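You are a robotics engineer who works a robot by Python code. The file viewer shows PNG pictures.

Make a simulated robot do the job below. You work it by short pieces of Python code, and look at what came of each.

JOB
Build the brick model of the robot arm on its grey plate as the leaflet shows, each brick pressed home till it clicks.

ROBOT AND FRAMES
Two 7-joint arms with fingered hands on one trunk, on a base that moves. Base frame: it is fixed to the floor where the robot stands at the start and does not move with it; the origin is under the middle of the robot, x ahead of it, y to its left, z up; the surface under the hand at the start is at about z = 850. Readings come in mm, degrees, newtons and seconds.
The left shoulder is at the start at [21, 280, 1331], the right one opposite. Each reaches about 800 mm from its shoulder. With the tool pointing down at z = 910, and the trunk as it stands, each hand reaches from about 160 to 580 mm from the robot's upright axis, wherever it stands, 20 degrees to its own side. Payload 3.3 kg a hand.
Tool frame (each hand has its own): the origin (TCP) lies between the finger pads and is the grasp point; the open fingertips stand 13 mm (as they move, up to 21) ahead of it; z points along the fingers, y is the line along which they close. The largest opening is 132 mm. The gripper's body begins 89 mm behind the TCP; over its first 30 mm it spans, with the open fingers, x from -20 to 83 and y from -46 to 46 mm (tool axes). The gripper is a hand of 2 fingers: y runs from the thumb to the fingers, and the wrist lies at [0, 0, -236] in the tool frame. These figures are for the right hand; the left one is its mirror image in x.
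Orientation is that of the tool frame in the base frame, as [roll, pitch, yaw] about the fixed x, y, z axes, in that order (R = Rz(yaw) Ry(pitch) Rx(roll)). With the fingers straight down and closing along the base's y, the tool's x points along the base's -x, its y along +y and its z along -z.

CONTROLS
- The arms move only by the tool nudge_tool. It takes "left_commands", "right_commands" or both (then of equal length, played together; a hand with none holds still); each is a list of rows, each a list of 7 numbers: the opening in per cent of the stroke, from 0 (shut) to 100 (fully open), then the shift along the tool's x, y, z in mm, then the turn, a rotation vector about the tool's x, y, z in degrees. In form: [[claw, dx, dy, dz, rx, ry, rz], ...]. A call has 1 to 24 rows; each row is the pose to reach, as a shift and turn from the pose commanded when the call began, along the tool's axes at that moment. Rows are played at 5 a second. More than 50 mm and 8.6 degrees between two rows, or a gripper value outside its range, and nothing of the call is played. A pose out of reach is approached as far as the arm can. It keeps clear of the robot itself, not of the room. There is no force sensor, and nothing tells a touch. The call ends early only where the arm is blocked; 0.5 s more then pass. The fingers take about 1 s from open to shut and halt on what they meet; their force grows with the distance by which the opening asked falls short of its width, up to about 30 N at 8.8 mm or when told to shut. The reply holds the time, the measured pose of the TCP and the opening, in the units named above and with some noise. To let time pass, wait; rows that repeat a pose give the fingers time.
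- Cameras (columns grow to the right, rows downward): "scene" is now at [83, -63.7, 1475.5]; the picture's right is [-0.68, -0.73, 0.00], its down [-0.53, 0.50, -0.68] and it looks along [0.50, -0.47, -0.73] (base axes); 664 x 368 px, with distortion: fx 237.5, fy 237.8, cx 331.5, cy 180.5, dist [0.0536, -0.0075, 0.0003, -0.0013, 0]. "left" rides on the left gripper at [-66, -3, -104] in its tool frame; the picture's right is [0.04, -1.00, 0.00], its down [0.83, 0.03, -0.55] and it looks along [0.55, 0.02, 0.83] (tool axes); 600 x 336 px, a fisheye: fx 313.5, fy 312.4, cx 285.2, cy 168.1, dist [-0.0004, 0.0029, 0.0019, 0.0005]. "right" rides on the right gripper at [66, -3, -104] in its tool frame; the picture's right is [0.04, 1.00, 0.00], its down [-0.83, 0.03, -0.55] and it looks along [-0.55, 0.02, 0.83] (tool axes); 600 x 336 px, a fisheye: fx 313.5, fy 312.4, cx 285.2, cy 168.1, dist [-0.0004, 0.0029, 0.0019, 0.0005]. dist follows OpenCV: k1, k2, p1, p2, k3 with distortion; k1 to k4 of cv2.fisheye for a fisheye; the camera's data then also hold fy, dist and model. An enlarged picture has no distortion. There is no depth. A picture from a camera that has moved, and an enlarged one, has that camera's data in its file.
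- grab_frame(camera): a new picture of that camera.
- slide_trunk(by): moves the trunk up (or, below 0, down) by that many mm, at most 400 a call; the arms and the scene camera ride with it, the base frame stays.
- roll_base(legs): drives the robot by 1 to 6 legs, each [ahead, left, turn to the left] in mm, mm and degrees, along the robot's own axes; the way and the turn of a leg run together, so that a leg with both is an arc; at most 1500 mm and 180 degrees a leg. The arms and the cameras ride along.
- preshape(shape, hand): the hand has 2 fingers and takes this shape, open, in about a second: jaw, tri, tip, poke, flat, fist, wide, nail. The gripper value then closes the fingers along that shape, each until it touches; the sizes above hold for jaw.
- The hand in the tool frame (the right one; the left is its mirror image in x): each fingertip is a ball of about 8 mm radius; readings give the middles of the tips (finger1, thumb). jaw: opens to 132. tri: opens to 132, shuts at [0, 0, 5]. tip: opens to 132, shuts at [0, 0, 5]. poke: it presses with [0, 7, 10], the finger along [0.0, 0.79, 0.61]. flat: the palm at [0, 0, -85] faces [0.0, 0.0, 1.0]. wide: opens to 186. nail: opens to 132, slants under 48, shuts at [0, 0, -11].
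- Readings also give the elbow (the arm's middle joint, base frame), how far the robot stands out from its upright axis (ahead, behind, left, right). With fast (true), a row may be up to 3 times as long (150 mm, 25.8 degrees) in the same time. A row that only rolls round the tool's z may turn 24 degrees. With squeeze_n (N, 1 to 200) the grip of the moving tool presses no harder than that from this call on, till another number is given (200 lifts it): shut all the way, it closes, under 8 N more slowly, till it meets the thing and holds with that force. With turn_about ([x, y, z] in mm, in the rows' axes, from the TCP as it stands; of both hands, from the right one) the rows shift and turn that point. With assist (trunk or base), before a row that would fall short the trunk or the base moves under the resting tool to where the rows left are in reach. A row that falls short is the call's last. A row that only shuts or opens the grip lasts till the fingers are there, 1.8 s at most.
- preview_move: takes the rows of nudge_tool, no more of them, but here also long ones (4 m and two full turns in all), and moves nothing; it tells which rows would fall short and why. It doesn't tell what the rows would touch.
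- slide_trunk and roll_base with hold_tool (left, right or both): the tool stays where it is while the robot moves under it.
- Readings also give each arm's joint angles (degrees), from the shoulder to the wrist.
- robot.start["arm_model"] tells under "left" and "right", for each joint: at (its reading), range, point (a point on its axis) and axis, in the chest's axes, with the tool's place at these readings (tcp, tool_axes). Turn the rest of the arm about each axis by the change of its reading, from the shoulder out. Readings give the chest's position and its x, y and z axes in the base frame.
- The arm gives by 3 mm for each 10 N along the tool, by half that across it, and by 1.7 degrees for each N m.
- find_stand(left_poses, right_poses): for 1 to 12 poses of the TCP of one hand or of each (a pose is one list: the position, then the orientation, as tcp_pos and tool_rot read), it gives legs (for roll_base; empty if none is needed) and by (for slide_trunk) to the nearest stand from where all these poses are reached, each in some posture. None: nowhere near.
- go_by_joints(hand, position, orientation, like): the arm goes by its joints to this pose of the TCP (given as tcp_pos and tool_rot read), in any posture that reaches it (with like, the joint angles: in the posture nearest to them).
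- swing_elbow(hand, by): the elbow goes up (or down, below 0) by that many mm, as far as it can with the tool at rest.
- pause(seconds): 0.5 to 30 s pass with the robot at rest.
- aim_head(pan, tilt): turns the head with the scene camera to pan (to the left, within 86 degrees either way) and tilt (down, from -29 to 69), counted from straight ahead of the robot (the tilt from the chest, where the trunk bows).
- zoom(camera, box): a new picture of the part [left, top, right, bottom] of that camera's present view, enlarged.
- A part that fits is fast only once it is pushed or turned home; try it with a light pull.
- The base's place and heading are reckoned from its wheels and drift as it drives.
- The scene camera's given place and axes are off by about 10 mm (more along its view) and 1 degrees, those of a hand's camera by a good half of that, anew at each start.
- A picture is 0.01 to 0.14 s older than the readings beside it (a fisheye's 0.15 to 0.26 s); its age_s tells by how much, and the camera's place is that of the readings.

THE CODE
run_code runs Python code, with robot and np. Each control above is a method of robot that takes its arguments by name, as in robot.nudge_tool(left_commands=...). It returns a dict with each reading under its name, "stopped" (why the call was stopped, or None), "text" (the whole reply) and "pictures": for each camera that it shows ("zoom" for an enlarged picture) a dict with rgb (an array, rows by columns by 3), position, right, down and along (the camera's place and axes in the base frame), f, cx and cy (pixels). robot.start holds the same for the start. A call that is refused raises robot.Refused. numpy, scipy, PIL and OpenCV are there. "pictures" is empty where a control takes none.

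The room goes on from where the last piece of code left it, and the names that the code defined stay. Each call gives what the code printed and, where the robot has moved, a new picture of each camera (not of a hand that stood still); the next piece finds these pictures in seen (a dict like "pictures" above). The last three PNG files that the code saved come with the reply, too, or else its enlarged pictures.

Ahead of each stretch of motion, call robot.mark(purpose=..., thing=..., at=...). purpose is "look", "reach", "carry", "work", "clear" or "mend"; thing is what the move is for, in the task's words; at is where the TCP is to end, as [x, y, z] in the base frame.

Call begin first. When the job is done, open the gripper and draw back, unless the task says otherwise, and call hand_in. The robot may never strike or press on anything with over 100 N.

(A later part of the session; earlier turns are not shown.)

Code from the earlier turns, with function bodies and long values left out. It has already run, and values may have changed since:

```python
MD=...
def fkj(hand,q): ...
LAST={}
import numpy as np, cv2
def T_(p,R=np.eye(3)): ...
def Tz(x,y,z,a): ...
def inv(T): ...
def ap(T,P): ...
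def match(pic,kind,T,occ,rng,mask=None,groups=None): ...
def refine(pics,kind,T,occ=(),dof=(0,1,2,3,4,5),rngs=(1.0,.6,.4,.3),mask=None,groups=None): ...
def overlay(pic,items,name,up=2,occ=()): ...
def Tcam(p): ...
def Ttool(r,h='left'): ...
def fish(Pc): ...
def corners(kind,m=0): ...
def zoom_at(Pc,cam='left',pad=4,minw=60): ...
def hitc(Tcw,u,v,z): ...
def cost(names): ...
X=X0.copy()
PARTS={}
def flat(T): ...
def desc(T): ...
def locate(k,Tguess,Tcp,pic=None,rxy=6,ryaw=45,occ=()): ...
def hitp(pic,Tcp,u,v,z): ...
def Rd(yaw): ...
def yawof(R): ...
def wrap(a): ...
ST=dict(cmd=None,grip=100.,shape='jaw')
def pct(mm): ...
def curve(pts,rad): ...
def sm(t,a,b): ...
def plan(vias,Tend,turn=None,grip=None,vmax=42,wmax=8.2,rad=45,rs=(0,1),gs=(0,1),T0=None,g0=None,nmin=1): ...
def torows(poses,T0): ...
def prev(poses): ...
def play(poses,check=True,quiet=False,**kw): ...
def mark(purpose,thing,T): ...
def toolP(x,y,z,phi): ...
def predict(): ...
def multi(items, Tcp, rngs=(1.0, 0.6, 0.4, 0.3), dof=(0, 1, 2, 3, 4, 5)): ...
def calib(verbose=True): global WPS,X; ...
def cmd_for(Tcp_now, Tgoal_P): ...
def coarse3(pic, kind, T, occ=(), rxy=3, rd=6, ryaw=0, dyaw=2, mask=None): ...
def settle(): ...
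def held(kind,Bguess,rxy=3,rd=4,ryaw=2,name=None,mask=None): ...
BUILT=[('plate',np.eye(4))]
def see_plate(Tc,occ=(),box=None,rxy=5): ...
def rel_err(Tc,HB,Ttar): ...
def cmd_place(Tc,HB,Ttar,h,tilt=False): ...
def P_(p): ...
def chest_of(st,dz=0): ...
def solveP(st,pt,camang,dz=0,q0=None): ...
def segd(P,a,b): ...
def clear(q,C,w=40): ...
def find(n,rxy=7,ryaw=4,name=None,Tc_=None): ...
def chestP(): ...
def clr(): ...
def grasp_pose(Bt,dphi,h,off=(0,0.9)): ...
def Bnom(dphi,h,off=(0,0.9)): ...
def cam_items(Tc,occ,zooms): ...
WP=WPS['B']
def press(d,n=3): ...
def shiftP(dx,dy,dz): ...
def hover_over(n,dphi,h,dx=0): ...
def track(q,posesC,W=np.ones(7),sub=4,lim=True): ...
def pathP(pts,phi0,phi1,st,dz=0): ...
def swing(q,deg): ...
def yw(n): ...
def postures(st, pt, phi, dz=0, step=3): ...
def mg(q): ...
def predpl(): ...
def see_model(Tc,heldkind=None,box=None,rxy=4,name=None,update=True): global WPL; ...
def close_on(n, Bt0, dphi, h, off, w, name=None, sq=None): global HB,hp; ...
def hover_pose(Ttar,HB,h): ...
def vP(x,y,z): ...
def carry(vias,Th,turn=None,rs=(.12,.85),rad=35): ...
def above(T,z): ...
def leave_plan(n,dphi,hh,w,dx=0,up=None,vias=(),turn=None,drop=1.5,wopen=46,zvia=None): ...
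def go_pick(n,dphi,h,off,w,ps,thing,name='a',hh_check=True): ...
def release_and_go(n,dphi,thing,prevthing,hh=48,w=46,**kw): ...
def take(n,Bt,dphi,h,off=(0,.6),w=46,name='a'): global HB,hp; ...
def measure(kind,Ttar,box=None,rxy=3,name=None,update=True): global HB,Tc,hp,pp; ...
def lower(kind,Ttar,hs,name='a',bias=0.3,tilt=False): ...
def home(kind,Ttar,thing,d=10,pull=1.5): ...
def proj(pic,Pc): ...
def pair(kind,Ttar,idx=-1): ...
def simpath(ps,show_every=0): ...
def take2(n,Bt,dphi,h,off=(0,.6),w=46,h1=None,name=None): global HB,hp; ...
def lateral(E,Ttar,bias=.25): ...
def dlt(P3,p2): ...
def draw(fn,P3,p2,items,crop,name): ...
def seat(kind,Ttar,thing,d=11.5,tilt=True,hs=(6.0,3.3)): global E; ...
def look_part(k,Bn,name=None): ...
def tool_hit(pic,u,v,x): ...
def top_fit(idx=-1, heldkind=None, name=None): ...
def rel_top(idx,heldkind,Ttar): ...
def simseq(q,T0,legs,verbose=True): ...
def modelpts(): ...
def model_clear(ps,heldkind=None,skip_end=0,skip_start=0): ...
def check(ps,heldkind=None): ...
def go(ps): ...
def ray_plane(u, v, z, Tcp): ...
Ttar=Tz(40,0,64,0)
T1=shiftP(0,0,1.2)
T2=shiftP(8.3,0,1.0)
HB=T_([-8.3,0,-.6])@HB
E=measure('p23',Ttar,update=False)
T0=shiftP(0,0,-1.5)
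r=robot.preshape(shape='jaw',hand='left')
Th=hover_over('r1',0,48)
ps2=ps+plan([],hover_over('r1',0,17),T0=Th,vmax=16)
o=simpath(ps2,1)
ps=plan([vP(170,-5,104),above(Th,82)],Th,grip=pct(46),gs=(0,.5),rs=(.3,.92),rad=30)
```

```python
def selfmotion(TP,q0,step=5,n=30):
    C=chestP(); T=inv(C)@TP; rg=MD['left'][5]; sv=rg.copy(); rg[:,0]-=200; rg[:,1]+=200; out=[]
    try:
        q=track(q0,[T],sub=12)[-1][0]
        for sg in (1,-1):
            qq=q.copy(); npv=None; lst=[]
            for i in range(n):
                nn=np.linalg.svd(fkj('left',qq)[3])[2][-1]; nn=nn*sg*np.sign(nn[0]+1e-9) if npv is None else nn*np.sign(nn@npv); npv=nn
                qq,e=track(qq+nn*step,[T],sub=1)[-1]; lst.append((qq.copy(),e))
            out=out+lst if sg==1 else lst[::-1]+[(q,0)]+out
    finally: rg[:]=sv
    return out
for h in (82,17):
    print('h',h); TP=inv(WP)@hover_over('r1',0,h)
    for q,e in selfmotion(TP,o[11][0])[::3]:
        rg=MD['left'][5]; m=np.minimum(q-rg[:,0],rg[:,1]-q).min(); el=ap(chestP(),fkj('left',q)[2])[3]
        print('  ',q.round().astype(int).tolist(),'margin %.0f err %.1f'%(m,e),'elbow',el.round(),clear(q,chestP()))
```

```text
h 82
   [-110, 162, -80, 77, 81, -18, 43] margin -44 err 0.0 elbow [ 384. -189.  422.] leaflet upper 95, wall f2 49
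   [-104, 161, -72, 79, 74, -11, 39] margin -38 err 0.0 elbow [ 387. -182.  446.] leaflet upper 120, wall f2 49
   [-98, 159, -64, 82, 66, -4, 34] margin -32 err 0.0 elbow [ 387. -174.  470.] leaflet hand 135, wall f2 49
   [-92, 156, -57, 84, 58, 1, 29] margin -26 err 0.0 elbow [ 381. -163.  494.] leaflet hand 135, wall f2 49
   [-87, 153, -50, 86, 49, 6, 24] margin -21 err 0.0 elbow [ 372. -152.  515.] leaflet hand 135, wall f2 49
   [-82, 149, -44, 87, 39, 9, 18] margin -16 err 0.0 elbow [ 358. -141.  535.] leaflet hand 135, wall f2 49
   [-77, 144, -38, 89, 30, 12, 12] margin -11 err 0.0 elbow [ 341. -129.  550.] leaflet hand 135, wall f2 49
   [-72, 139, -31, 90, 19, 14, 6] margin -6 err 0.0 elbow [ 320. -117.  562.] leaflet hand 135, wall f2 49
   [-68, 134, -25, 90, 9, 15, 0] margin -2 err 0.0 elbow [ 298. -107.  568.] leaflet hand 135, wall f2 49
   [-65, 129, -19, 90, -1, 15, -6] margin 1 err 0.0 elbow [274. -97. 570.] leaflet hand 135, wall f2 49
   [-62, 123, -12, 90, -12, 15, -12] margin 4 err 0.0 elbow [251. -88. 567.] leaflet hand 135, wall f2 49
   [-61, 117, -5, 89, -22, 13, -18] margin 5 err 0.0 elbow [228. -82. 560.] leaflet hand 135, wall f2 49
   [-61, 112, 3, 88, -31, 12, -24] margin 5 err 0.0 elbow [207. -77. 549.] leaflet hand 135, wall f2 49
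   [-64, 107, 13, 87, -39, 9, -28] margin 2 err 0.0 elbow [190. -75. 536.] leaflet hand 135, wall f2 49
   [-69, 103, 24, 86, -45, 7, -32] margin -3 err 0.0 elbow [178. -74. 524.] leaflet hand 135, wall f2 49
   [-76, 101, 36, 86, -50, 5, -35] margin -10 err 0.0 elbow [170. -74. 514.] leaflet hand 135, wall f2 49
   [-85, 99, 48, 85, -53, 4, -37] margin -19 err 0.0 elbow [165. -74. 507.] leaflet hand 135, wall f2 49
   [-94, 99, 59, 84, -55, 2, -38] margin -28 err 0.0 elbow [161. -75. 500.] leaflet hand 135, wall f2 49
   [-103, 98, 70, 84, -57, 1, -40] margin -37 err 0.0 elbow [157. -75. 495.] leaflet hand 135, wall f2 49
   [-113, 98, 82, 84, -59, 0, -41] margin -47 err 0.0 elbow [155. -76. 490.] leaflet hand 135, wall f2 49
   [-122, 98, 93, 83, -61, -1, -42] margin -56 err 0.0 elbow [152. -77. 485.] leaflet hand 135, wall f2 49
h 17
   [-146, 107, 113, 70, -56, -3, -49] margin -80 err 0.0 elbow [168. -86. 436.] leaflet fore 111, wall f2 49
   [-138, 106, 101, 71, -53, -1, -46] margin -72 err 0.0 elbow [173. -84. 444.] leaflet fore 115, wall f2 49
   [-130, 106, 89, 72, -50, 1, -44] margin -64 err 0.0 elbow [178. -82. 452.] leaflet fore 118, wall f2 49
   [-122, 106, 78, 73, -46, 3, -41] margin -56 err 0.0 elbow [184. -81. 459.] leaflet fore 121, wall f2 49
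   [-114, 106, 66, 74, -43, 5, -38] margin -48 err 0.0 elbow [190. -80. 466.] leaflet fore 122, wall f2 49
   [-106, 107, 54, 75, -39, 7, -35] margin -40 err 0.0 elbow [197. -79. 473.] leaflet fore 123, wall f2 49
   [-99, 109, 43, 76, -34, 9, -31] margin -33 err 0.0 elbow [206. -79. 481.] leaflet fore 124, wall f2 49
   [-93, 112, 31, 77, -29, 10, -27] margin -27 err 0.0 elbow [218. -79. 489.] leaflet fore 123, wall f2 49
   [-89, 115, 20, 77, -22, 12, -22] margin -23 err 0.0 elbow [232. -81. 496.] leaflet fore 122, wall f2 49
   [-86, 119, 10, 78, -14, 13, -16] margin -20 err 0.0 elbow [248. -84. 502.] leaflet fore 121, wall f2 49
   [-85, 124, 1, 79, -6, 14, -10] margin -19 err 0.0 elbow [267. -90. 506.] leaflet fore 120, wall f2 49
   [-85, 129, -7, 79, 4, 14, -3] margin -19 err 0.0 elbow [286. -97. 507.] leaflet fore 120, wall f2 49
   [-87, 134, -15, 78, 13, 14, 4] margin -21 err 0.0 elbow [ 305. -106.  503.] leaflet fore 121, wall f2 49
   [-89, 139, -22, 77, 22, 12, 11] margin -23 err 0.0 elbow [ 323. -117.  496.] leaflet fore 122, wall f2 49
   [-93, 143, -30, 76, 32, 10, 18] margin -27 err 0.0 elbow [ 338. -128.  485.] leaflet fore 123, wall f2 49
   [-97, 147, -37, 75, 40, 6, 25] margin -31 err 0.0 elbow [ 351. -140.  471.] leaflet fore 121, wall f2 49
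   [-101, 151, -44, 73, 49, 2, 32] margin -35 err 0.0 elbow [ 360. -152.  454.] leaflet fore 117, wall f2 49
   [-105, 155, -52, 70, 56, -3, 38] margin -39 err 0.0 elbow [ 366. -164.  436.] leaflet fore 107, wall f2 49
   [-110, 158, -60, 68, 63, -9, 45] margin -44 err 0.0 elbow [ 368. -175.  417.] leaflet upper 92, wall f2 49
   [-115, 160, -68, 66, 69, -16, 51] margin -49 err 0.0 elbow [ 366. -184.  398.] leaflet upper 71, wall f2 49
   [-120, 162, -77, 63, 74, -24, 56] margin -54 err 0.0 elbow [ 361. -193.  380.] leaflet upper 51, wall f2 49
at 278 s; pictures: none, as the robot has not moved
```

```python
print({k:v for k,v in LAST.items() if not k.startswith(('left','right','text'))})
print(prev([(35,hover_over('r1',0,17))]))
print(prev([(35,hover_over('r1',0,-10))]))
def best_margin(TP,dz,q0):
    C=T_([0,0,dz])@chestP(); T=inv(C)@TP; rg=MD['left'][5]; sv=rg.copy(); rg[:,0]-=200; rg[:,1]+=200; best=(-999,None)
    try:
        q,e=track(q0,[T],sub=16)[-1]
        if e>1: return (-999,q)
        for sg in (1,-1):
            qq=q.copy(); npv=None
            for i in range(16):
                m=np.minimum(qq-sv[:,0],sv[:,1]-qq).min()
                if m>best[0]: best=(m,qq.copy())
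                nn=np.linalg.svd(fkj('left',qq)[3])[2][-1]; nn=nn*sg*np.sign(nn[0]+1e-9) if npv is None else nn*np.sign(nn@npv); npv=nn
                qq,e=track(qq+nn*6,[T],sub=1)[-1]
    finally: rg[:]=sv
    return best
q0=np.array(LAST['left_joint angles'])
P_={'r1':inv(WP)@hover_over('r1',0,17),'oA':inv(WP)@hover_over('oA',0,17),'oB':inv(WP)@hover_over('oB',0,17),'one':inv(WP)@hover_over('one',0,17),'o28':inv(WP)@hover_over('o28',0,17),'s1':inv(WP)@hover_over('s1',180,17),
    's4':inv(WP)@hover_over('s4',0,17),'tile':inv(WP)@hover_over('tile',0,-4),'topL':T_([-48,0,180],Rd(0)),'topR':T_([56,0,180],Rd(0))}
for dz in (0,-30,-60,-90):
    print(dz,{n:int(best_margin(T,dz,q0)[0]) for n,T in P_.items()})
```

```text
{'stopped': None, 'clock': 278.1, 'trunk travel left (down, up)': [-653.0, 108.0], 'robot x, y, heading': [-27.0, -494.1, -98.0], 'stands out': [360.0, 300.0, 755.0, 530.0], 'chest position': [-23.5, -499.0, 1371.0], 'chest axes': [[-0.1349, -0.9909, -0.0036], [0.9909, -0.1349, -0.0012], [0.0007, -0.0037, 1.0]], 'head pan, tilt': [-43.1, 46.7]}
every row is in reach
left fingertips at the last pose, as now bent (base frame): [[481.0, -766.0, 863.0], [577.0, -879.0, 863.0]]
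every row is in reach
left fingertips at the last pose, as now bent (base frame): [[481.0, -766.0, 836.0], [577.0, -879.0, 836.0]]
0 {'r1': -18, 'oA': 47, 'oB': 49, 'one': 38, 'o28': 39, 's1': 17, 's4': 16, 'tile': -999, 'topL': 31, 'topR': 24}
-30 {'r1': -8, 'oA': 45, 'oB': 44, 'one': -13, 'o28': 39, 's1': 10, 's4': 11, 'tile': -999, 'topL': 27, 'topR': 21}
-60 {'r1': 3, 'oA': 40, 'oB': 49, 'one': 1, 'o28': 36, 's1': 3, 's4': 7, 'tile': -999, 'topL': 25, 'topR': 18}
-90 {'r1': 15, 'oA': 36, 'oB': 45, 'one': 17, 'o28': 33, 's1': -2, 's4': -999, 'tile': -999, 'topL': 22, 'topR': 16}
at 278 s; pictures: scene
```

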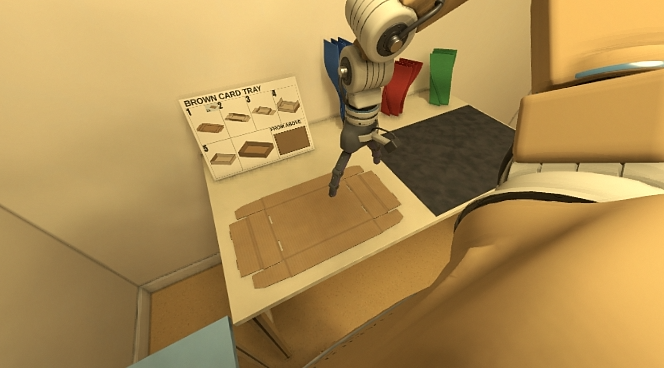

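```python
Th=hover_over('r1',0,48)
for vias in ([vP(120,-3,100),vP(170,-5,56)],[vP(120,-20,100),vP(170,-40,60),vP(270,-40,56)],[vP(120,-3,100),vP(170,10,56),vP(270,10,56)]):
    ps=plan(vias,Th,grip=pct(46),gs=(0,.5),rs=(.3,.92),rad=30,vmax=21)
    o=simpath(ps+plan([],hover_over('r1',0,17),T0=Th,vmax=16),3); print(o[-1][0].round(),o[-1][1])
TP=inv(WP)@hover_over('r1',0,17)
for q,e in selfmotion(TP,np.array([20,110,-110,85,10,15,0.]))[::3]:
    rg=MD['left'][5]; m=np.minimum(q-rg[:,0],rg[:,1]-q).min(); el=ap(chestP(),fkj('left',q)[2])[3]
    print('  ',q.round().astype(int).tolist(),'margin %.0f err %.1f'%(m,e),'elbow',el.round(),clear(q,chestP()))
```

```text
[ 58.  -0. 102.] [-30, 110, -79, 93, 21, 14, -6] 0.0 leaflet hand 109, wall f2 37
     [116.  -3.  96.] [-31, 112, -66, 97, 9, 12, -4] 0.0 leaflet hand 90, wall f2 39
     [168.  -5.  62.] [-38, 107, -44, 94, -7, 9, -11] 0.0 leaflet wrist 90, wall f2 42
     [229.  -6.  53.] [-50, 103, -15, 90, -24, 8, -21] 0.0 leaflet wrist 107, wall f2 44
     [292.  -7.  49.] [-63, 106, 5, 88, -30, 8, -26] 15.6 leaflet wrist 122, wall f2 47
     [313.  -7.  39.] [-63, 108, 1, 91, -23, 6, -25] 26.9 leaflet wrist 114, wall f2 55
[-63. 110.  -7.  92. -13.   4. -23.] 44.769844800053875
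     [ 57.  -2. 102.] [-30, 110, -80, 93, 21, 14, -6] 0.0 leaflet hand 108, wall f2 39
     [112. -18.  98.] [-31, 113, -68, 101, 10, 9, -4] 0.0 leaflet hand 75, wall f2 54
     [162. -36.  69.] [-35, 109, -50, 103, -3, 3, -9] 0.0 leaflet hand 60, wall f2 72
     [221. -40.  58.] [-41, 105, -28, 101, -20, 1, -15] 0.0 leaflet wrist 73, wall f2 78
     [280. -30.  54.] [-63, 108, 2, 94, -27, 5, -20] 0.0 leaflet wrist 100, wall f2 71
     [313.  -7.  48.] [-63, 116, -7, 90, -15, 10, -18] 19.7 leaflet wrist 123, wall f2 51
     [313.  -7.  17.] [-63, 109, -4, 92, -15, 4, -23] 43.6 leaflet wrist 105, wall f2 57
[-63. 109.  -4.  92. -15.   4. -23.] 43.64552016880354
     [ 57.  -0. 102.] [-30, 110, -79, 93, 21, 14, -6] 0.0 leaflet hand 110, wall f2 37
     [112.  -2.  98.] [-31, 112, -67, 97, 9, 12, -4] 0.0 leaflet hand 91, wall f2 38
     [160.   7.  66.] [-37, 107, -46, 91, -5, 12, -10] 0.0 leaflet wrist 100, wall f2 30
     [217.  10.  56.] [-49, 103, -20, 87, -21, 11, -20] 0.0 leaflet wrist 118, wall f2 28
     [276.   6.  54.] [-65, 108, 1, 85, -25, 12, -23] 4.2 leaflet wrist 132, wall f2 34
     [313.  -7.  48.] [-65, 112, 2, 87, -25, 11, -23] 21.6 leaflet wrist 131, wall f2 46
     [313.  -7.  17.] [-65, 112, -6, 92, -12, 5, -21] 42.0 leaflet wrist 106, wall f2 57
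[-65. 112.  -6.  92. -12.   5. -21.] 41.96732947879565
   [11, 36, 43, 56, -88, -73, -97] margin -4 err 0.0 elbow [ 182. -170.  304.] leaflet upper -26, wall fore 34
   [9, 41, 34, 56, -87, -64, -91] margin -3 err 0.0 elbow [ 172. -158.  315.] leaflet upper -18, wall fore 30
   [7, 45, 25, 57, -86, -54, -85] margin -2 err 0.0 elbow [ 164. -147.  327.] leaflet upper -6, wall fore 27
   [6, 49, 15, 58, -83, -45, -80] margin 1 err 0.0 elbow [ 158. -137.  340.] leaflet upper 7, wall fore 27
   [6, 54, 6, 60, -80, -37, -75] margin 4 err 0.0 elbow [ 154. -126.  354.] leaflet upper 22, wall fore 29
   [7, 58, -5, 62, -77, -29, -70] margin 7 err 0.0 elbow [ 151. -117.  369.] leaflet upper 39, wall fore 33
   [9, 62, -15, 64, -73, -22, -66] margin 11 err 0.0 elbow [ 152. -108.  384.] leaflet upper 56, wall fore 37
   [12, 66, -26, 66, -69, -16, -61] margin 15 err 0.0 elbow [ 154. -101.  399.] leaflet upper 72, wall fore 41
   [17, 69, -38, 67, -65, -11, -57] margin 19 err 0.0 elbow [157. -95. 411.] leaflet upper 86, wall fore 45
   [24, 71, -50, 69, -61, -8, -54] margin 23 err 0.0 elbow [161. -91. 423.] leaflet upper 98, wall f2 49
   [31, 73, -61, 70, -58, -4, -51] margin 26 err 0.0 elbow [166. -88. 432.] leaflet fore 108, wall f2 49
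   [38, 74, -73, 71, -54, -2, -48] margin 30 err 0.0 elbow [171. -85. 441.] leaflet fore 113, wall f2 49
   [46, 74, -85, 72, -51, 0, -45] margin 33 err 0.0 elbow [176. -83. 448.] leaflet fore 117, wall f2 49
   [54, 74, -97, 73, -48, 2, -42] margin 36 err 0.0 elbow [181. -81. 455.] leaflet fore 120, wall f2 49
   [62, 74, -108, 74, -45, 4, -39] margin 39 err 0.0 elbow [187. -80. 463.] leaflet fore 122, wall f2 49
   [70, 73, -120, 74, -41, 6, -36] margin 27 err 0.0 elbow [194. -79. 470.] leaflet fore 123, wall f2 49
   [77, 72, -132, 75, -37, 8, -33] margin 15 err 0.0 elbow [202. -79. 477.] leaflet fore 123, wall f2 49
   [84, 70, -143, 76, -32, 10, -29] margin 4 err 0.0 elbow [212. -79. 485.] leaflet fore 123, wall f2 49
   [89, 67, -154, 77, -25, 11, -24] margin -7 err 0.0 elbow [224. -80. 493.] leaflet fore 123, wall f2 49
   [93, 63, -165, 78, -18, 13, -19] margin -18 err 0.0 elbow [240. -83. 500.] leaflet fore 122, wall f2 49
   [95, 58, -175, 78, -10, 14, -13] margin -28 err 0.0 elbow [258. -87. 505.] leaflet fore 121, wall f2 49
at 278 s; pictures: none, as the robot has not moved
```

```python
C=chestP(); q0=np.array(LAST['left_joint angles'])
def fkP(q,C=None):
    C=chestP() if C is None else C; p,R,pts,_=fkj('left',q); return C@T_(p,R), ap(C,pts)
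print('self-motion here')
for q,e in selfmotion(inv(WP)@ST['cmd'],q0,n=20)[::3]:
    rg=MD['left'][5]; m=np.minimum(q-rg[:,0],rg[:,1]-q).min(); print('  ',q.round().astype(int).tolist(),'margin %.0f'%m,'elbow',fkP(q)[1][3].round(),clear(q,C))
TP=inv(WP)@hover_over('r1',0,60)
sm=selfmotion(TP,np.array([46,76,-85,78,-51,0,-45.]),n=12)
for q1,e in sm[::6]:
    print('to',q1.round().astype(int).tolist(),round(e,1))
    for s in (.25,.5,.75):
        q=q0+(q1-q0)*s; T,pts=fkP(q); print('     ',np.round(desc(T)).tolist(),clear(q,C))
```

```text
self-motion here
   [-104, 121, -60, 84, 72, -5, 21] margin -38 elbow [219. -81. 475.] leaflet hand 114, wall f2 36
   [-94, 118, -60, 86, 64, 0, 17] margin -28 elbow [211. -77. 498.] leaflet hand 114, wall f2 36
   [-83, 116, -62, 87, 56, 4, 13] margin -17 elbow [201. -75. 519.] leaflet hand 114, wall f2 36
   [-72, 114, -65, 89, 48, 8, 9] margin -6 elbow [188. -75. 536.] leaflet hand 114, wall f2 36
   [-61, 112, -68, 90, 41, 10, 4] margin 5 elbow [174. -76. 551.] leaflet hand 114, wall f2 36
   [-49, 111, -73, 91, 34, 12, 1] margin 17 elbow [159. -77. 563.] leaflet hand 114, wall f2 36
   [-38, 110, -78, 92, 27, 14, -3] margin 28 elbow [144. -80. 573.] leaflet hand 114, wall f2 36
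   [-26, 109, -83, 92, 20, 15, -7] margin 38 elbow [129. -83. 580.] leaflet hand 114, wall f2 36
   [-14, 109, -89, 93, 13, 16, -11] margin 38 elbow [114. -87. 585.] leaflet hand 114, wall f2 36
   [-3, 109, -94, 93, 7, 16, -14] margin 38 elbow [ 98. -92. 588.] leaflet hand 114, wall f2 36
   [9, 110, -99, 93, 0, 16, -18] margin 37 elbow [ 82. -97. 589.] leaflet hand 114, wall f2 36
   [20, 110, -105, 93, -7, 16, -22] margin 37 elbow [  65. -103.  588.] leaflet hand 114, wall f2 36
   [32, 112, -109, 93, -15, 16, -26] margin 35 elbow [  48. -109.  584.] leaflet hand 114, wall f2 36
   [43, 113, -113, 92, -22, 15, -30] margin 34 elbow [  31. -117.  578.] leaflet hand 114, wall f2 36
to [17, 75, -36, 76, -69, -10, -51] 0.0
      [101.0, 18.0, 50.0, -177.0, -0.0, -5.0] leaflet wrist 94, wall f2 21
      [172.0, 24.0, 24.0, -175.0, 1.0, -10.0] leaflet wrist 93, wall f2 17
      [246.0, 16.0, 29.0, -176.0, 1.0, -17.0] leaflet fore 114, wall f2 26
to [33, 79, -59, 78, -63, -4, -46] 0.0
      [89.0, 14.0, 55.0, -177.0, -0.0, -3.0] leaflet wrist 97, wall f2 24
      [155.0, 16.0, 28.0, -177.0, 0.0, -9.0] leaflet wrist 89, wall f2 23
      [233.0, 9.0, 28.0, -178.0, 0.0, -16.0] leaflet wrist 112, wall f2 31
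to [51, 80, -83, 80, -58, -1, -43] 0
      [79.0, 9.0, 58.0, -178.0, -0.0, -2.0] leaflet wrist 99, wall f2 29
      [142.0, 6.0, 27.0, -178.0, -0.0, -7.0] leaflet wrist 84, wall f2 32
      [225.0, -1.0, 24.0, -180.0, -0.0, -15.0] leaflet wrist 106, wall f2 40
to [69, 80, -106, 81, -53, 2, -40] 0.0
      [70.0, 2.0, 58.0, -179.0, -1.0, 0.0] leaflet wrist 100, wall f2 35
      [132.0, -9.0, 22.0, 180.0, -1.0, -5.0] leaflet wrist 77, wall f2 45
      [220.0, -15.0, 17.0, 178.0, -1.0, -14.0] leaflet wrist 99, wall f2 52
to [86, 78, -129, 82, -48, 5, -36] 0.0
      [62.0, -9.0, 56.0, 180.0, -1.0, 2.0] leaflet wrist 99, wall f2 46
      [125.0, -30.0, 13.0, 177.0, -2.0, -3.0] leaflet wrist 68, wall f2 65
      [219.0, -35.0, 8.0, 176.0, -2.0, -14.0] leaflet wrist 90, wall wrist 67
at 278 s; pictures: none, as the robot has not moved
```

```python
def simP(q,T0,legs,dz,verbose=True):
    C=T_([0,0,dz])@chestP(); Ci=inv(WP@C); rg=MD['left'][5]
    for name,vias,Te,turn in legs:
        ps=plan(vias,Te,turn=turn,T0=T0,g0=0,rs=(.12,.88),rad=30,vmax=25)
        o=track(q,[Ci@T for g,T in ps],sub=2); q=o[-1][0]; T0=Te
        cl=[clear(qq,C) for qq,_ in o]; lf=min(cl,key=lambda s:int(s.split(',')[0].split()[-1])); wl=min(cl,key=lambda s:int(s.split()[-1]))
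        mg=min(np.minimum(qq-rg[:,0],rg[:,1]-qq).min() for qq,_ in o)
        if verbose: print('%-6s q %s margin %.0f maxerr %.1f | %s |%s'%(name,q.round().astype(int).tolist(),mg,max(e for _,e in o),lf.split(',')[0],wl.split(',')[1]))
    return q,T0
for dz in (-65,-80):
    print('dz',dz)
    Ta=hover_over('r1',0,48-dz)
    q,_=simP(q0,ST['cmd'],[('hov',[],Ta,None)],0)
    A=hover_over('r1',0,17); B=toolP(48,0,87,0); Cc=hover_over('oA',0,17); D=toolP(48,0,107,0); F=hover_over('o28',0,17); G=toolP(0,0,126,0); H=hover_over('s1',180,17); I=toolP(-48,0,145,0); J=hover_over('oB',0,17); K=toolP(-16,0,145,0)
    L=hover_over('s4',0,17); M=toolP(16,0,145,0); N=hover_over('one',0,17); O=toolP(56,-8,145,0)
    simP(q,hover_over('r1',0,48),[('r1',[],A,None),('pl',[above(A,70),vP(170,-5,112),above(B,118)],B,None),('oA',[above(B,125),vP(150,-20,110),above(Cc,75)],Cc,None),('pl',[above(Cc,70),vP(130,-15,135),above(D,138)],D,None),
      ('o28',[above(D,145),vP(30,-90,140),above(F,80)],F,None),('pl',[above(F,70),vP(0,-80,158),above(G,158)],G,None),('s1',[above(G,165),vP(-10,-120,160),vP(-5,-300,100),above(H,75)],H,None),
      ('pl',[above(H,70),vP(-5,-300,100),vP(-40,-90,178),above(I,178)],I,None),('oB',[above(I,185),vP(100,0,180),above(J,80)],J,None),('pl',[above(J,70),vP(110,0,178),above(K,178)],K,None),
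      ('s4',[above(K,185),vP(-130,5,185),above(L,80)],L,None),('pl',[above(L,185),above(M,185)],M,None),('one',[above(M,185),vP(120,10,180),above(N,80)],N,None),('pl',[above(N,70),vP(130,0,178),above(O,178)],O,None)],dz)
```

```text
dz -65
Traceback (most recent call last):
  File "code146", line 13, in <module>
    q,_=simP(q0,ST['cmd'],[('hov',[],Ta,None)],0)
        ~~~~^^^^^^^^^^^^^^^^^^^^^^^^^^^^^^^^^^^^^
  File "code146", line 4, in simP
    ps=plan(vias,Te,turn=turn,T0=T0,g0=0,rs=(.12,.88),rad=30,vmax=25)
TypeError: 'list' object is not callable
at 278 s; pictures: none, as the robot has not moved
```

```python
import types, dis, builtins
def gnames(code):
    s={i.argval for i in dis.get_instructions(code) if i.opname=='LOAD_GLOBAL'}
    for c in code.co_consts:
        if isinstance(c,types.CodeType): s|=gnames(c)
    return s
use={}
for n,f in list(globals().items()):
    if isinstance(f,types.FunctionType) and f.__globals__ is globals():
        for g in gnames(f.__code__):
            if not hasattr(builtins,g): use.setdefault(g,[]).append(n)
for g,u in sorted(use.items()):
    v=globals().get(g,'MISSING')
    if not isinstance(v,(types.FunctionType,types.ModuleType,type)): print(g,type(v).__name__,u[:6])
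print(gnames(plan.__code__))
import linecache
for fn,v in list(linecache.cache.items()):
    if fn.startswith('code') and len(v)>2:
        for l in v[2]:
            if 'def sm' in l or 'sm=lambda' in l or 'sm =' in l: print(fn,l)
```

```text
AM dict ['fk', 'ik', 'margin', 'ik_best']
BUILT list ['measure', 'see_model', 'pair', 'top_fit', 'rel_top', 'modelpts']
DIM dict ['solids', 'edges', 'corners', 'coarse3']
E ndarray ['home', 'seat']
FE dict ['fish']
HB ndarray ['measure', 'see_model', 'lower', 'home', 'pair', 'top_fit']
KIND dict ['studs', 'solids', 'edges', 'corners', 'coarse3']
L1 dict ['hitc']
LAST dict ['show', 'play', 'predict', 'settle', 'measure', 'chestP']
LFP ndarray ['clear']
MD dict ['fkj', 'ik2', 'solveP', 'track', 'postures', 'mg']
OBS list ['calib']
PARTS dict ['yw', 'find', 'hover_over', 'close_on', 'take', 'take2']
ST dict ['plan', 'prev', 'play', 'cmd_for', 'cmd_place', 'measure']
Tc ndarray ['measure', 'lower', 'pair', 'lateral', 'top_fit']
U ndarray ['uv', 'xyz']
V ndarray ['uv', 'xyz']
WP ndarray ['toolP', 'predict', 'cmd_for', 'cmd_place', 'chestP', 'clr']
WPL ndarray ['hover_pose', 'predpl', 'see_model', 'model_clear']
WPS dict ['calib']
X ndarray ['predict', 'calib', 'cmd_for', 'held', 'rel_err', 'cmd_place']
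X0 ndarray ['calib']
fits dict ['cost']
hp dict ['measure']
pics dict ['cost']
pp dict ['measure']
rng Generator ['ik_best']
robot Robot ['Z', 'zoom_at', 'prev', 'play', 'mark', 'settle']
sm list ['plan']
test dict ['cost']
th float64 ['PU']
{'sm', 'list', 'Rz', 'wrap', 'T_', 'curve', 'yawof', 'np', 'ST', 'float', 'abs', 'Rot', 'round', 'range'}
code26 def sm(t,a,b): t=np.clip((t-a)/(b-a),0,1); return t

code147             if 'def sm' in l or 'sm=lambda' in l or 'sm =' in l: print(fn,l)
at 278 s; pictures: none, as the robot has not moved
```

```python
def sm(t,a,b): t=np.clip((t-a)/(b-a),0,1); return t
def allseq(dz,q=None):
    Ta=hover_over('r1',0,48-dz)
    if q is None: q,_=simP(q0,ST['cmd'],[('hov',[],Ta,None)],0)
    A=hover_over('r1',0,17); B=toolP(48,0,87,0); Cc=hover_over('oA',0,17); D=toolP(48,0,107,0); F=hover_over('o28',0,17); G=toolP(0,0,126,0); H=hover_over('s1',180,17); I=toolP(-48,0,145,0); J=hover_over('oB',0,17); K=toolP(-16,0,145,0)
    L=hover_over('s4',0,17); M=toolP(16,0,145,0); N=hover_over('one',0,17); O=toolP(56,-8,145,0)
    simP(q,hover_over('r1',0,48),[('r1',[],A,None),('pl',[above(A,70),vP(170,-5,112),above(B,118)],B,None),('oA',[above(B,125),vP(150,-20,110),above(Cc,75)],Cc,None),('pl',[above(Cc,70),vP(130,-15,135),above(D,138)],D,None),
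      ('o28',[above(D,145),vP(30,-90,140),above(F,80)],F,None),('pl',[above(F,70),vP(0,-80,158),above(G,158)],G,None),('s1',[above(G,165),vP(-10,-120,160),vP(-5,-300,100),above(H,75)],H,None),
      ('pl',[above(H,70),vP(-5,-300,100),vP(-40,-90,178),above(I,178)],I,None),('oB',[above(I,185),vP(100,0,180),above(J,80)],J,None),('pl',[above(J,70),vP(110,0,178),above(K,178)],K,None),
      ('s4',[above(K,185),vP(-130,5,185),above(L,80)],L,None),('pl',[above(L,185),above(M,185)],M,None),('one',[above(M,185),vP(120,10,180),above(N,80)],N,None),('pl',[above(N,70),vP(130,0,178),above(O,178)],O,None)],dz)
for dz in (-65,-85): print('dz',dz); allseq(dz)
```

```text
dz -65
hov    q [-53, 126, -21, 94, -10, 16, -11] margin 13 maxerr 0.0 | leaflet hand 90 | wall f2 37
r1     q [-63, 125, -15, 90, -8, 15, -10] margin 3 maxerr 0.0 | leaflet fore 119 | wall f2 49
pl     q [-8, 118, -94, 98, 12, 19, -13] margin 6 maxerr 0.0 | leaflet hand 88 | wall f2 37
oA     q [-45, 116, -33, 106, -9, 2, -40] margin 20 maxerr 0.0 | leaflet wrist 67 | wall f2 37
pl     q [-6, 121, -95, 100, 11, 21, -14] margin 17 maxerr 0.0 | leaflet wrist 67 | wall f2 37
o28    q [19, 100, -146, 94, 36, 6, -19] margin 1 maxerr 0.0 | leaflet hand 71 | wall f2 37
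pl     q [-1, 122, -107, 96, 17, 26, -17] margin 4 maxerr 0.0 | leaflet hand 103 | wall f2 37
s1     q [83, 143, -146, 143, -50, -35, -32] margin 1 maxerr 44.4 | leaflet f2 24 | wall f2 37
pl     q [24, 127, -116, 91, -3, 33, -32] margin 1 maxerr 41.1 | leaflet f2 28 | wall f2 37
oB     q [-13, 99, -44, 84, -34, 14, -8] margin 12 maxerr 0.0 | leaflet f1 93 | wall f2 6
pl     q [18, 128, -109, 95, -3, 30, -29] margin 13 maxerr 0.0 | leaflet f1 91 | wall f2 6
s4     q [107, 121, -147, 29, -58, 30, -77] margin 0 maxerr 2.2 | leaflet upper 117 | wall f2 28
pl     q [80, 132, -93, 90, -80, 7, -57] margin 0 maxerr 0.0 | leaflet upper 119 | wall f2 27
one    q [61, 84, -95, 67, -58, 9, -9] margin 0 maxerr 0.0 | leaflet upper 96 | wall f2 -13
pl     q [76, 130, -91, 98, -76, 7, -46] margin 0 maxerr 0.0 | leaflet f1 86 | wall f2 -13
dz -85
hov    q [-49, 130, -26, 97, -7, 18, -9] margin 17 maxerr 0.0 | leaflet hand 90 | wall f2 37
r1     q [-58, 128, -21, 93, -6, 16, -9] margin 8 maxerr 0.0 | leaflet fore 118 | wall f2 49
pl     q [-7, 121, -94, 100, 12, 21, -14] margin 11 maxerr 0.0 | leaflet hand 88 | wall f2 37
oA     q [-43, 121, -38, 109, -4, 4, -38] margin 16 maxerr 0.0 | leaflet wrist 66 | wall f2 37
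pl     q [-5, 125, -95, 102, 10, 23, -14] margin 13 maxerr 0.0 | leaflet wrist 67 | wall f2 37
o28    q [23, 107, -144, 98, 29, 9, -24] margin 3 maxerr 0.0 | leaflet hand 71 | wall f2 37
pl     q [0, 125, -107, 97, 16, 28, -18] margin 6 maxerr 0.0 | leaflet hand 103 | wall f2 37
s1     q [77, 143, -145, 143, -43, -31, -37] margin 1 maxerr 42.7 | leaflet f2b 27 | wall f2 37
pl     q [20, 129, -115, 92, 0, 35, -31] margin 0 maxerr 41.4 | leaflet f2b 30 | wall f2 37
oB     q [-21, 106, -43, 88, -25, 16, -1] margin 9 maxerr 0.0 | leaflet f1 93 | wall f2 6
pl     q [14, 130, -108, 96, 0, 32, -27] margin 9 maxerr 0.0 | leaflet f1 91 | wall f2 6
s4     q [90, 122, -147, 45, -42, 36, -57] margin 0 maxerr 0.0 | leaflet upper 133 | wall f2 28
pl     q [52, 133, -94, 96, -54, 22, -46] margin 4 maxerr 0.0 | leaflet hand 133 | wall f2 27
one    q [33, 85, -57, 68, -66, 4, -13] margin 10 maxerr 0.0 | leaflet upper 73 | wall f2 -13
pl     q [48, 132, -89, 103, -53, 19, -38] margin 12 maxerr 0.0 | leaflet upper 78 | wall f2 -13
at 278 s; pictures: none, as the robot has not moved
```

```python
print({k:v for k,v in LAST.items() if k in('right_tcp_pos','right_tool_rot','right_elbow')})
SM=selfmotion(inv(WP)@ST['cmd'],q0,n=30)
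for j1 in (-30,-10,10,30,50,70):
    qs=min(SM,key=lambda t:abs(t[0][0]-j1))[0]
    print('start',qs.round().astype(int).tolist(),'elbow z',fkP(qs)[1][3][2].round())
    simP(qs,ST['cmd'],[('r1',[vP(110,-3,100),vP(170,-5,58),above(hover_over('r1',0,17),52)],hover_over('r1',0,17),None)],0)
```

```text
{'right_tcp_pos': [-416.1, -759.5, 1136.3], 'right_tool_rot': [180.0, 0.0, 82.2], 'right_elbow': [-504.4, -598.8, 1547.7]}
start [-30, 109, -81, 92, 22, 15, -6] elbow z 578.0
r1     q [-66, 107, 2, 91, -20, 4, -26] margin 0 maxerr 40.3 | leaflet hand 88 | wall f2 37
start [-10, 109, -90, 93, 11, 16, -12] elbow z 586.0
r1     q [15, 68, -34, 67, -66, -13, -59] margin 16 maxerr 0.0 | leaflet upper 81 | wall f2 37
start [9, 110, -99, 93, 0, 16, -18] elbow z 589.0
r1     q [26, 72, -54, 69, -60, -6, -52] margin 22 maxerr 0.0 | leaflet hand 88 | wall f2 37
start [28, 111, -108, 93, -12, 16, -25] elbow z 586.0
r1     q [39, 74, -74, 71, -54, -2, -47] margin 27 maxerr 0.0 | leaflet hand 88 | wall f2 37
start [51, 114, -115, 92, -28, 14, -33] elbow z 572.0
r1     q [55, 74, -97, 73, -48, 2, -42] margin 32 maxerr 0.0 | leaflet hand 88 | wall f2 37
start [68, 118, -119, 90, -42, 10, -41] elbow z 549.0
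r1     q [68, 73, -117, 74, -42, 5, -37] margin 28 maxerr 0.0 | leaflet hand 88 | wall f2 37
at 278 s; pictures: none, as the robot has not moved
```

```python
def allseq2(q,dz=0):
    A=hover_over('r1',0,17); B=toolP(48,0,87,0); Cc=hover_over('oA',0,17); D=toolP(48,0,107,0); F=hover_over('o28',0,17); G=toolP(0,0,126,0); H=hover_over('s1',180,17); I=toolP(-48,0,145,0); J=hover_over('oB',0,17); K=toolP(-16,0,145,0)
    L=hover_over('s4',0,17); M=toolP(16,0,145,0); N=hover_over('one',0,17); O=toolP(56,-8,145,0)
    simP(q,ST['cmd'],[('r1',[vP(110,-3,100),vP(170,-5,58),above(A,52)],A,None),('pl',[above(A,56),vP(170,-5,62),vP(100,-2,118),above(B,118)],B,None),('oA',[above(B,122),vP(110,-10,118),above(Cc,65)],Cc,None),('pl',[above(Cc,65),vP(120,-15,135),above(D,138)],D,None),
      ('o28',[above(D,145),vP(30,-90,140),above(F,80)],F,None),('pl',[above(F,70),vP(0,-80,158),above(G,158)],G,None),('s1',[above(G,165),vP(-10,-120,160),vP(-5,-300,100),above(H,75)],H,None),
      ('pl',[above(H,70),vP(-5,-300,100),vP(-40,-90,178),above(I,178)],I,None),('oB',[above(I,185),vP(100,0,180),above(J,80)],J,None),('pl',[above(J,70),vP(110,0,178),above(K,178)],K,None),
      ('s4',[above(K,185),vP(-130,5,185),above(L,80)],L,None),('pl',[above(L,185),above(M,185)],M,None),('one',[above(M,185),vP(120,10,180),above(N,80)],N,None),('pl',[above(N,70),vP(130,0,178),above(O,178)],O,None)],dz)
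allseq2(min(SM,key=lambda t:abs(t[0][0]-7))[0])
```

```text
r1     q [24, 71, -50, 69, -61, -7, -54] margin 21 maxerr 0.0 | leaflet hand 88 | wall f2 37
pl     q [5, 106, -98, 91, 3, 16, -17] margin 21 maxerr 0.0 | leaflet hand 88 | wall f2 37
oA     q [-2, 87, -50, 92, -38, -5, -60] margin 34 maxerr 0.0 | leaflet wrist 68 | wall f2 37
pl     q [7, 110, -99, 93, 2, 17, -18] margin 30 maxerr 0.0 | leaflet wrist 68 | wall f2 37
o28    q [9, 82, -146, 81, 47, -2, -5] margin 0 maxerr 0.0 | leaflet hand 71 | wall f2 37
pl     q [8, 111, -110, 90, 12, 21, -19] margin 0 maxerr 0.0 | leaflet hand 103 | wall f2 37
s1     q [-2, 65, -132, 126, 66, -47, -54] margin 0 maxerr 0.0 | leaflet f2b 36 | wall f2 37
pl     q [-4, 107, -121, 83, 36, 23, -10] margin 1 maxerr 0.0 | leaflet f2b 39 | wall f2 37
oB     q [-62, 98, -8, 79, -20, 14, -3] margin 4 maxerr 19.9 | leaflet f1 93 | wall f2 6
pl     q [-8, 111, -109, 89, 28, 21, -12] margin 4 maxerr 12.1 | leaflet f1 91 | wall f2 6
s4     q [118, 128, -147, 32, -52, 16, -79] margin 0 maxerr 20.1 | leaflet upper 152 | wall f2 28
pl     q [92, 130, -107, 85, -75, 0, -61] margin 0 maxerr 16.0 | leaflet hand 133 | wall f2 27
one    q [71, 73, -132, 60, -32, 21, 5] margin 1 maxerr 0.0 | leaflet f1 97 | wall f2 -13
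pl     q [94, 128, -107, 92, -76, -3, -52] margin 1 maxerr 0.0 | leaflet f1 86 | wall f2 -13
at 278 s; pictures: none, as the robot has not moved
```

```python
mark('reach','black round brick',hover_over('r1',0,18))
r=robot.swing_elbow(hand='left',by=14); LAST.update({k:v for k,v in r.items() if k!='pictures'}); print(r['text'][:300]); print(LAST['left_joint angles'],desc(inv(ST['cmd'])@Ttool(LAST)))
Th=hover_over('r1',0,48)
ps=plan([vP(110,-3,100),vP(175,-5,60),above(Th,56)],Th,grip=pct(46),gs=(0,.5),rs=(.3,.92),rad=30,vmax=34); check(ps)
```

```text
clock: 279.0
left_tcp_pos: [640.4, -582.0, 952.4]
left_tool_rot: [179.8, 0.1, -112.4]
left_grip_width: 131.6
left_shape: jaw
left_fingertips: [[-0.4, 74.2, 5.1], [0.5, -73.7, 5.0]]
left_joint angles: [-13.8, 108.7, -89.8, 91.6, 14.3, 16.6, -10.4]
left_elbow: [530.3, -606.9, 1434.9]
right_tcp_pos: [-
[-13.8, 108.7, -89.8, 91.6, 14.3, 16.6, -10.4] [-0.95, -0.58, 1.16, -0.2, -0.1, -0.15]
rows 10 end q [13, 71, -26, 73, -72, -14, -55] maxerr 0.0 | leaflet hand 88 |  wall f2 37 | every row is in reach
model clearance: f2b 43, f2b 40, f2b 54, f1b 78, cam 84, cam 101, cam 126, cam 155, cam 176, cam 180
at 279 s; pictures: scene, left
```

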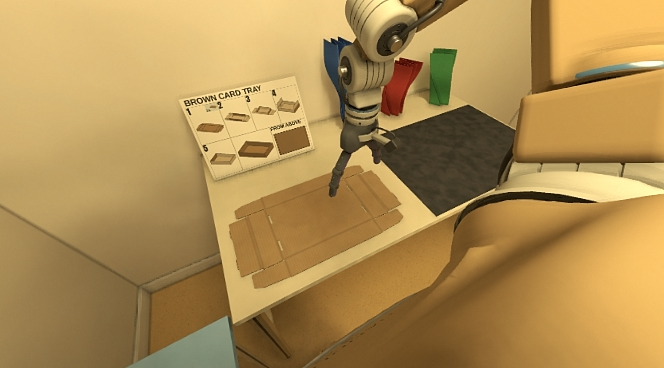

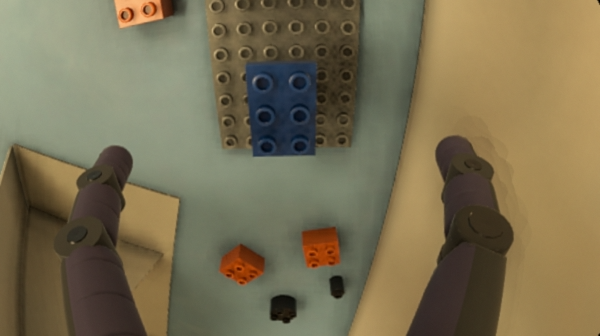

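```python
play(ps); settle(); clr()
T,pic=find('r1',rxy=6,ryaw=6,name='b'); Bt=X@T; print('in tool',desc(Bt)); print(desc(chestP()))
```

```text
t 281.5 rows 10 err(tool) [0.99, -1.78, 0.52, -0.2, 0.1, -0.04] w 46.1 tips [[-0.1, 29.9, 5.3], [-0.8, -32.7, 4.1]] q [11.9, 71.8, -27.1, 72.4, -70.7, -12.4, -55.8]
leaflet upper 97, wall fore 41 elbow [144. -94. 425.]
r1 [312.29, -7.11, 0.38, -0.0, 0.0, -27.11] moved [-0.1  0.7  0.4] {'med': 0.45, 'n': 479, 'frac': 0.97}
in tool [-1.35, 1.92, 47.21, -179.7, -0.1, 0.47]
[234.22, -643.5, 519.58, -0.06, 0.25, 15.41]
at 282 s; pictures: scene, left, b.png
```

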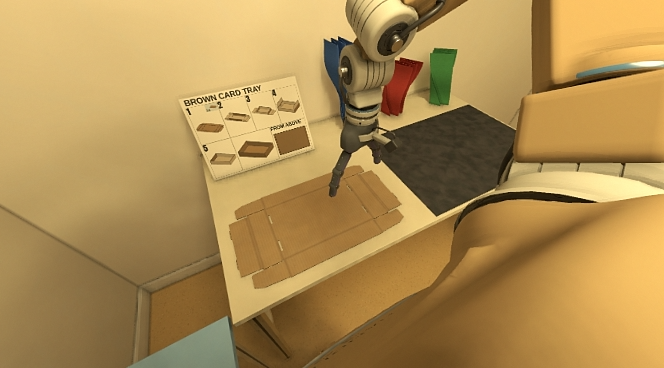

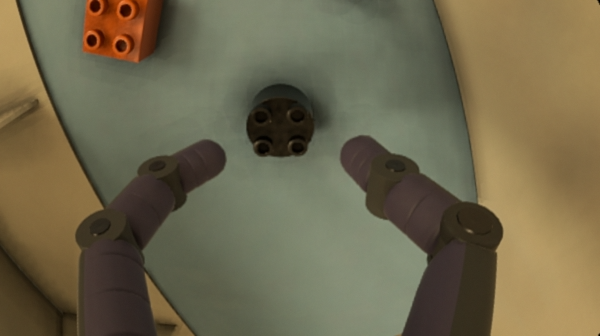

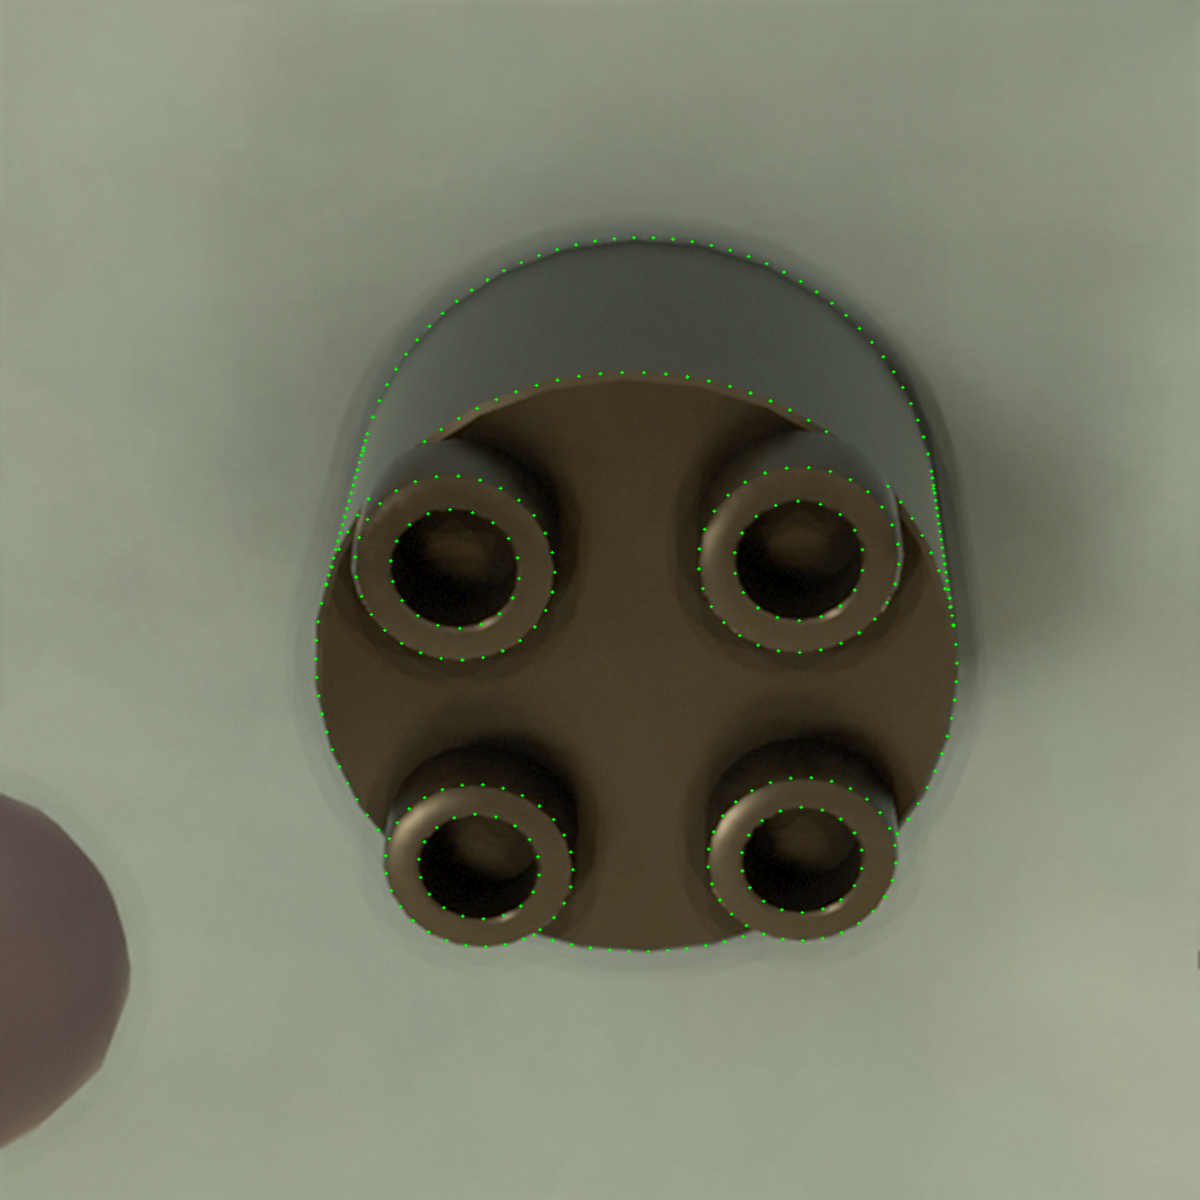

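```python
pp_=plan([],grasp_pose(Bt,0,18),vmax=16); o=simpath(pp_,1)
assert int(clear(o[-1][0],chestP()).split(',')[0].split()[-1])>30
take2('r1',Bt,0,18,name='a'); assert 22<LAST['left_grip_width']<32
PARTS.pop('r1'); Ttar=Tz(48,0,70.4,0); Th=hover_pose(Ttar,HB,9); print(desc(inv(WP)@Th))
ps=plan([above(ST['cmd'],60),vP(190,-5,66),vP(105,-2,120),above(Th,120)],Th,rs=(.12,.75),rad=30,vmax=36); check(ps,'round')
```

```text
[312.  -7.  32.] [13, 69, -28, 70, -69, -14, -58] 0.0 leaflet upper 86, wall fore 43
     [311.  -7.  19.] [13, 68, -29, 67, -67, -14, -60] 0.0 leaflet upper 78, wall fore 43
t 282.8 rows 2 err(tool) [1.04, -0.01, 0.52, -0.4, 0.2, -0.01] w 46.1 tips [[0.2, 31.6, 5.3], [-0.8, -32.7, 4.1]] q [12.3, 68.5, -29.3, 67.7, -67.4, -13.2, -59.8]
before closing [-0.39, -0.39, 20.71, 180.0, 0.0, 0.09] {'med': 0.54, 'n': 481, 'frac': 0.98}
t 284.8 rows 3 err(tool) [-0.46, -0.97, 0.2, -0.2, 0.0, -0.1] w 28.6 tips [[0.3, 19.8, 3.8], [-0.3, -22.2, 3.7]] q [12.6, 68.1, -29.5, 66.9, -67.2, -13.3, -60.4]
held in tool [-0.09, 0.09, 17.03, -179.92, -0.06, -1.28] {'med': 0.58, 'n': 471, 'frac': 0.96}
width 28.6
[48.71, 0.02, 96.43, 180.0, 0.0, -1.21]
rows 11 end q [-14, 108, -89, 91, 13, 16, -13] maxerr 0.0 | leaflet upper 86 |  wall f2 36 | every row is in reach
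model clearance: cam 173, cam 171, cam 143, cam 116, cam 97, held 81, held 53, held 32, held 27, held 15, held 3
at 285 s; pictures: scene, left, a.png
```

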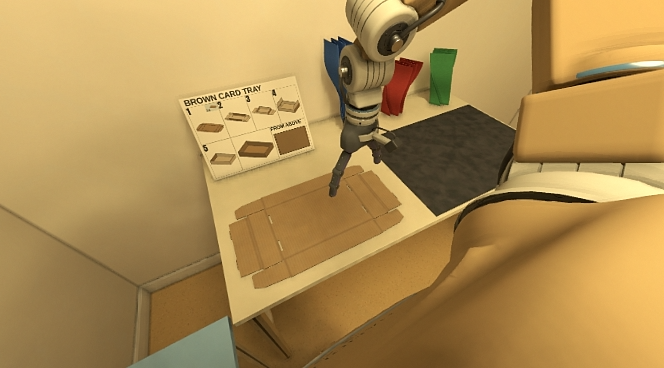

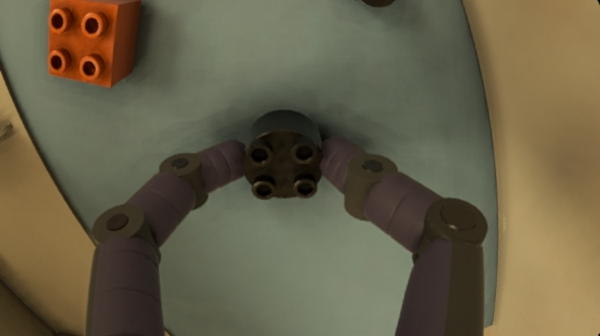

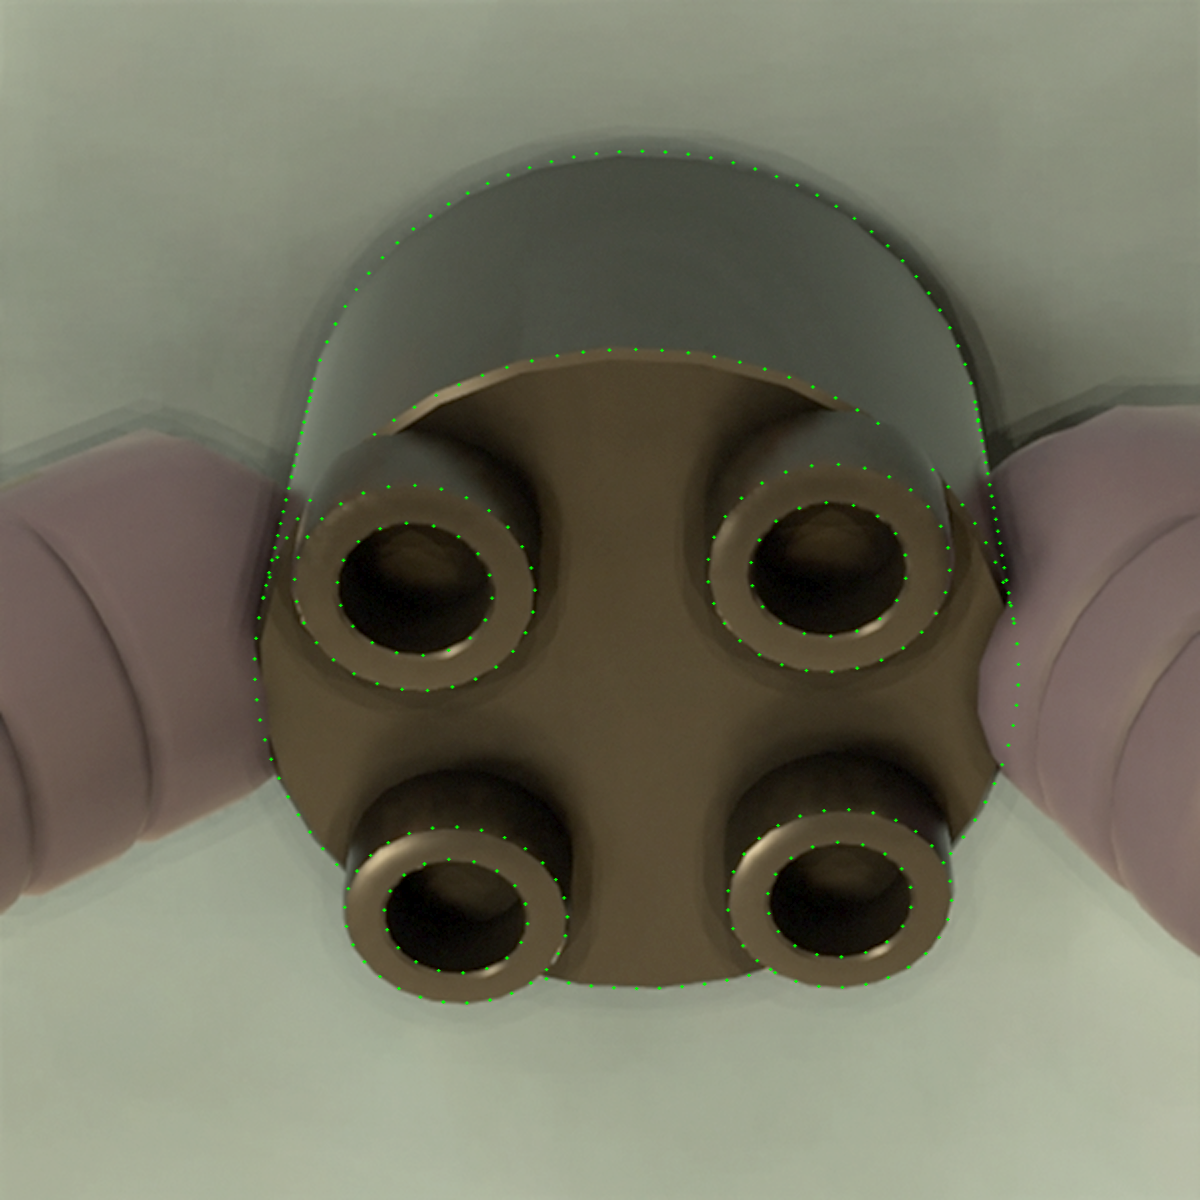

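```python
mark('carry','black round brick',Th); go(ps)
E=measure('round',Ttar,name='a',rxy=5); d=rel_top(-1,'round',Ttar)
```

```text
t 288.0 rows 11 err(tool) [0.48, 0.35, -1.15, -0.1, -0.2, 0.02] w 28.4 tips [[0.3, 18.9, 4.8], [-0.3, -22.2, 3.7]] q [-13.5, 107.3, -89.3, 91.1, 13.2, 15.9, -12.9]
leaflet hand 116, wall f2 37 elbow [115. -88. 579.]
plate {'med': 0.22, 'n': 1004, 'frac': 0.91} f 900.7
plate in table frame [1.9, -0.77, 0.62, 0.08, 0.08, 0.11]
held in tool [-0.09, -0.06, 17.32, -179.74, 0.08, -1.59] {'med': 0.53, 'n': 472, 'frac': 0.96}
>>> brick rel target [-0.54, -0.53, 9.5, 0.08, 0.05, 0.25]  cmd-read [0.94, 1.35, -1.35, -0.1, -0.2, 0.02]
top brick dev [0.05, -0.03, -0.51, -0.0, 0.0, 0.11] {'med': 0.55, 'n': 356, 'frac': 0.99}
held rel. to seat (P axes) [-0.59 -0.51 10.02] rot [0.08, 0.05, 0.14]
at 289 s; pictures: scene, left, a.png
```

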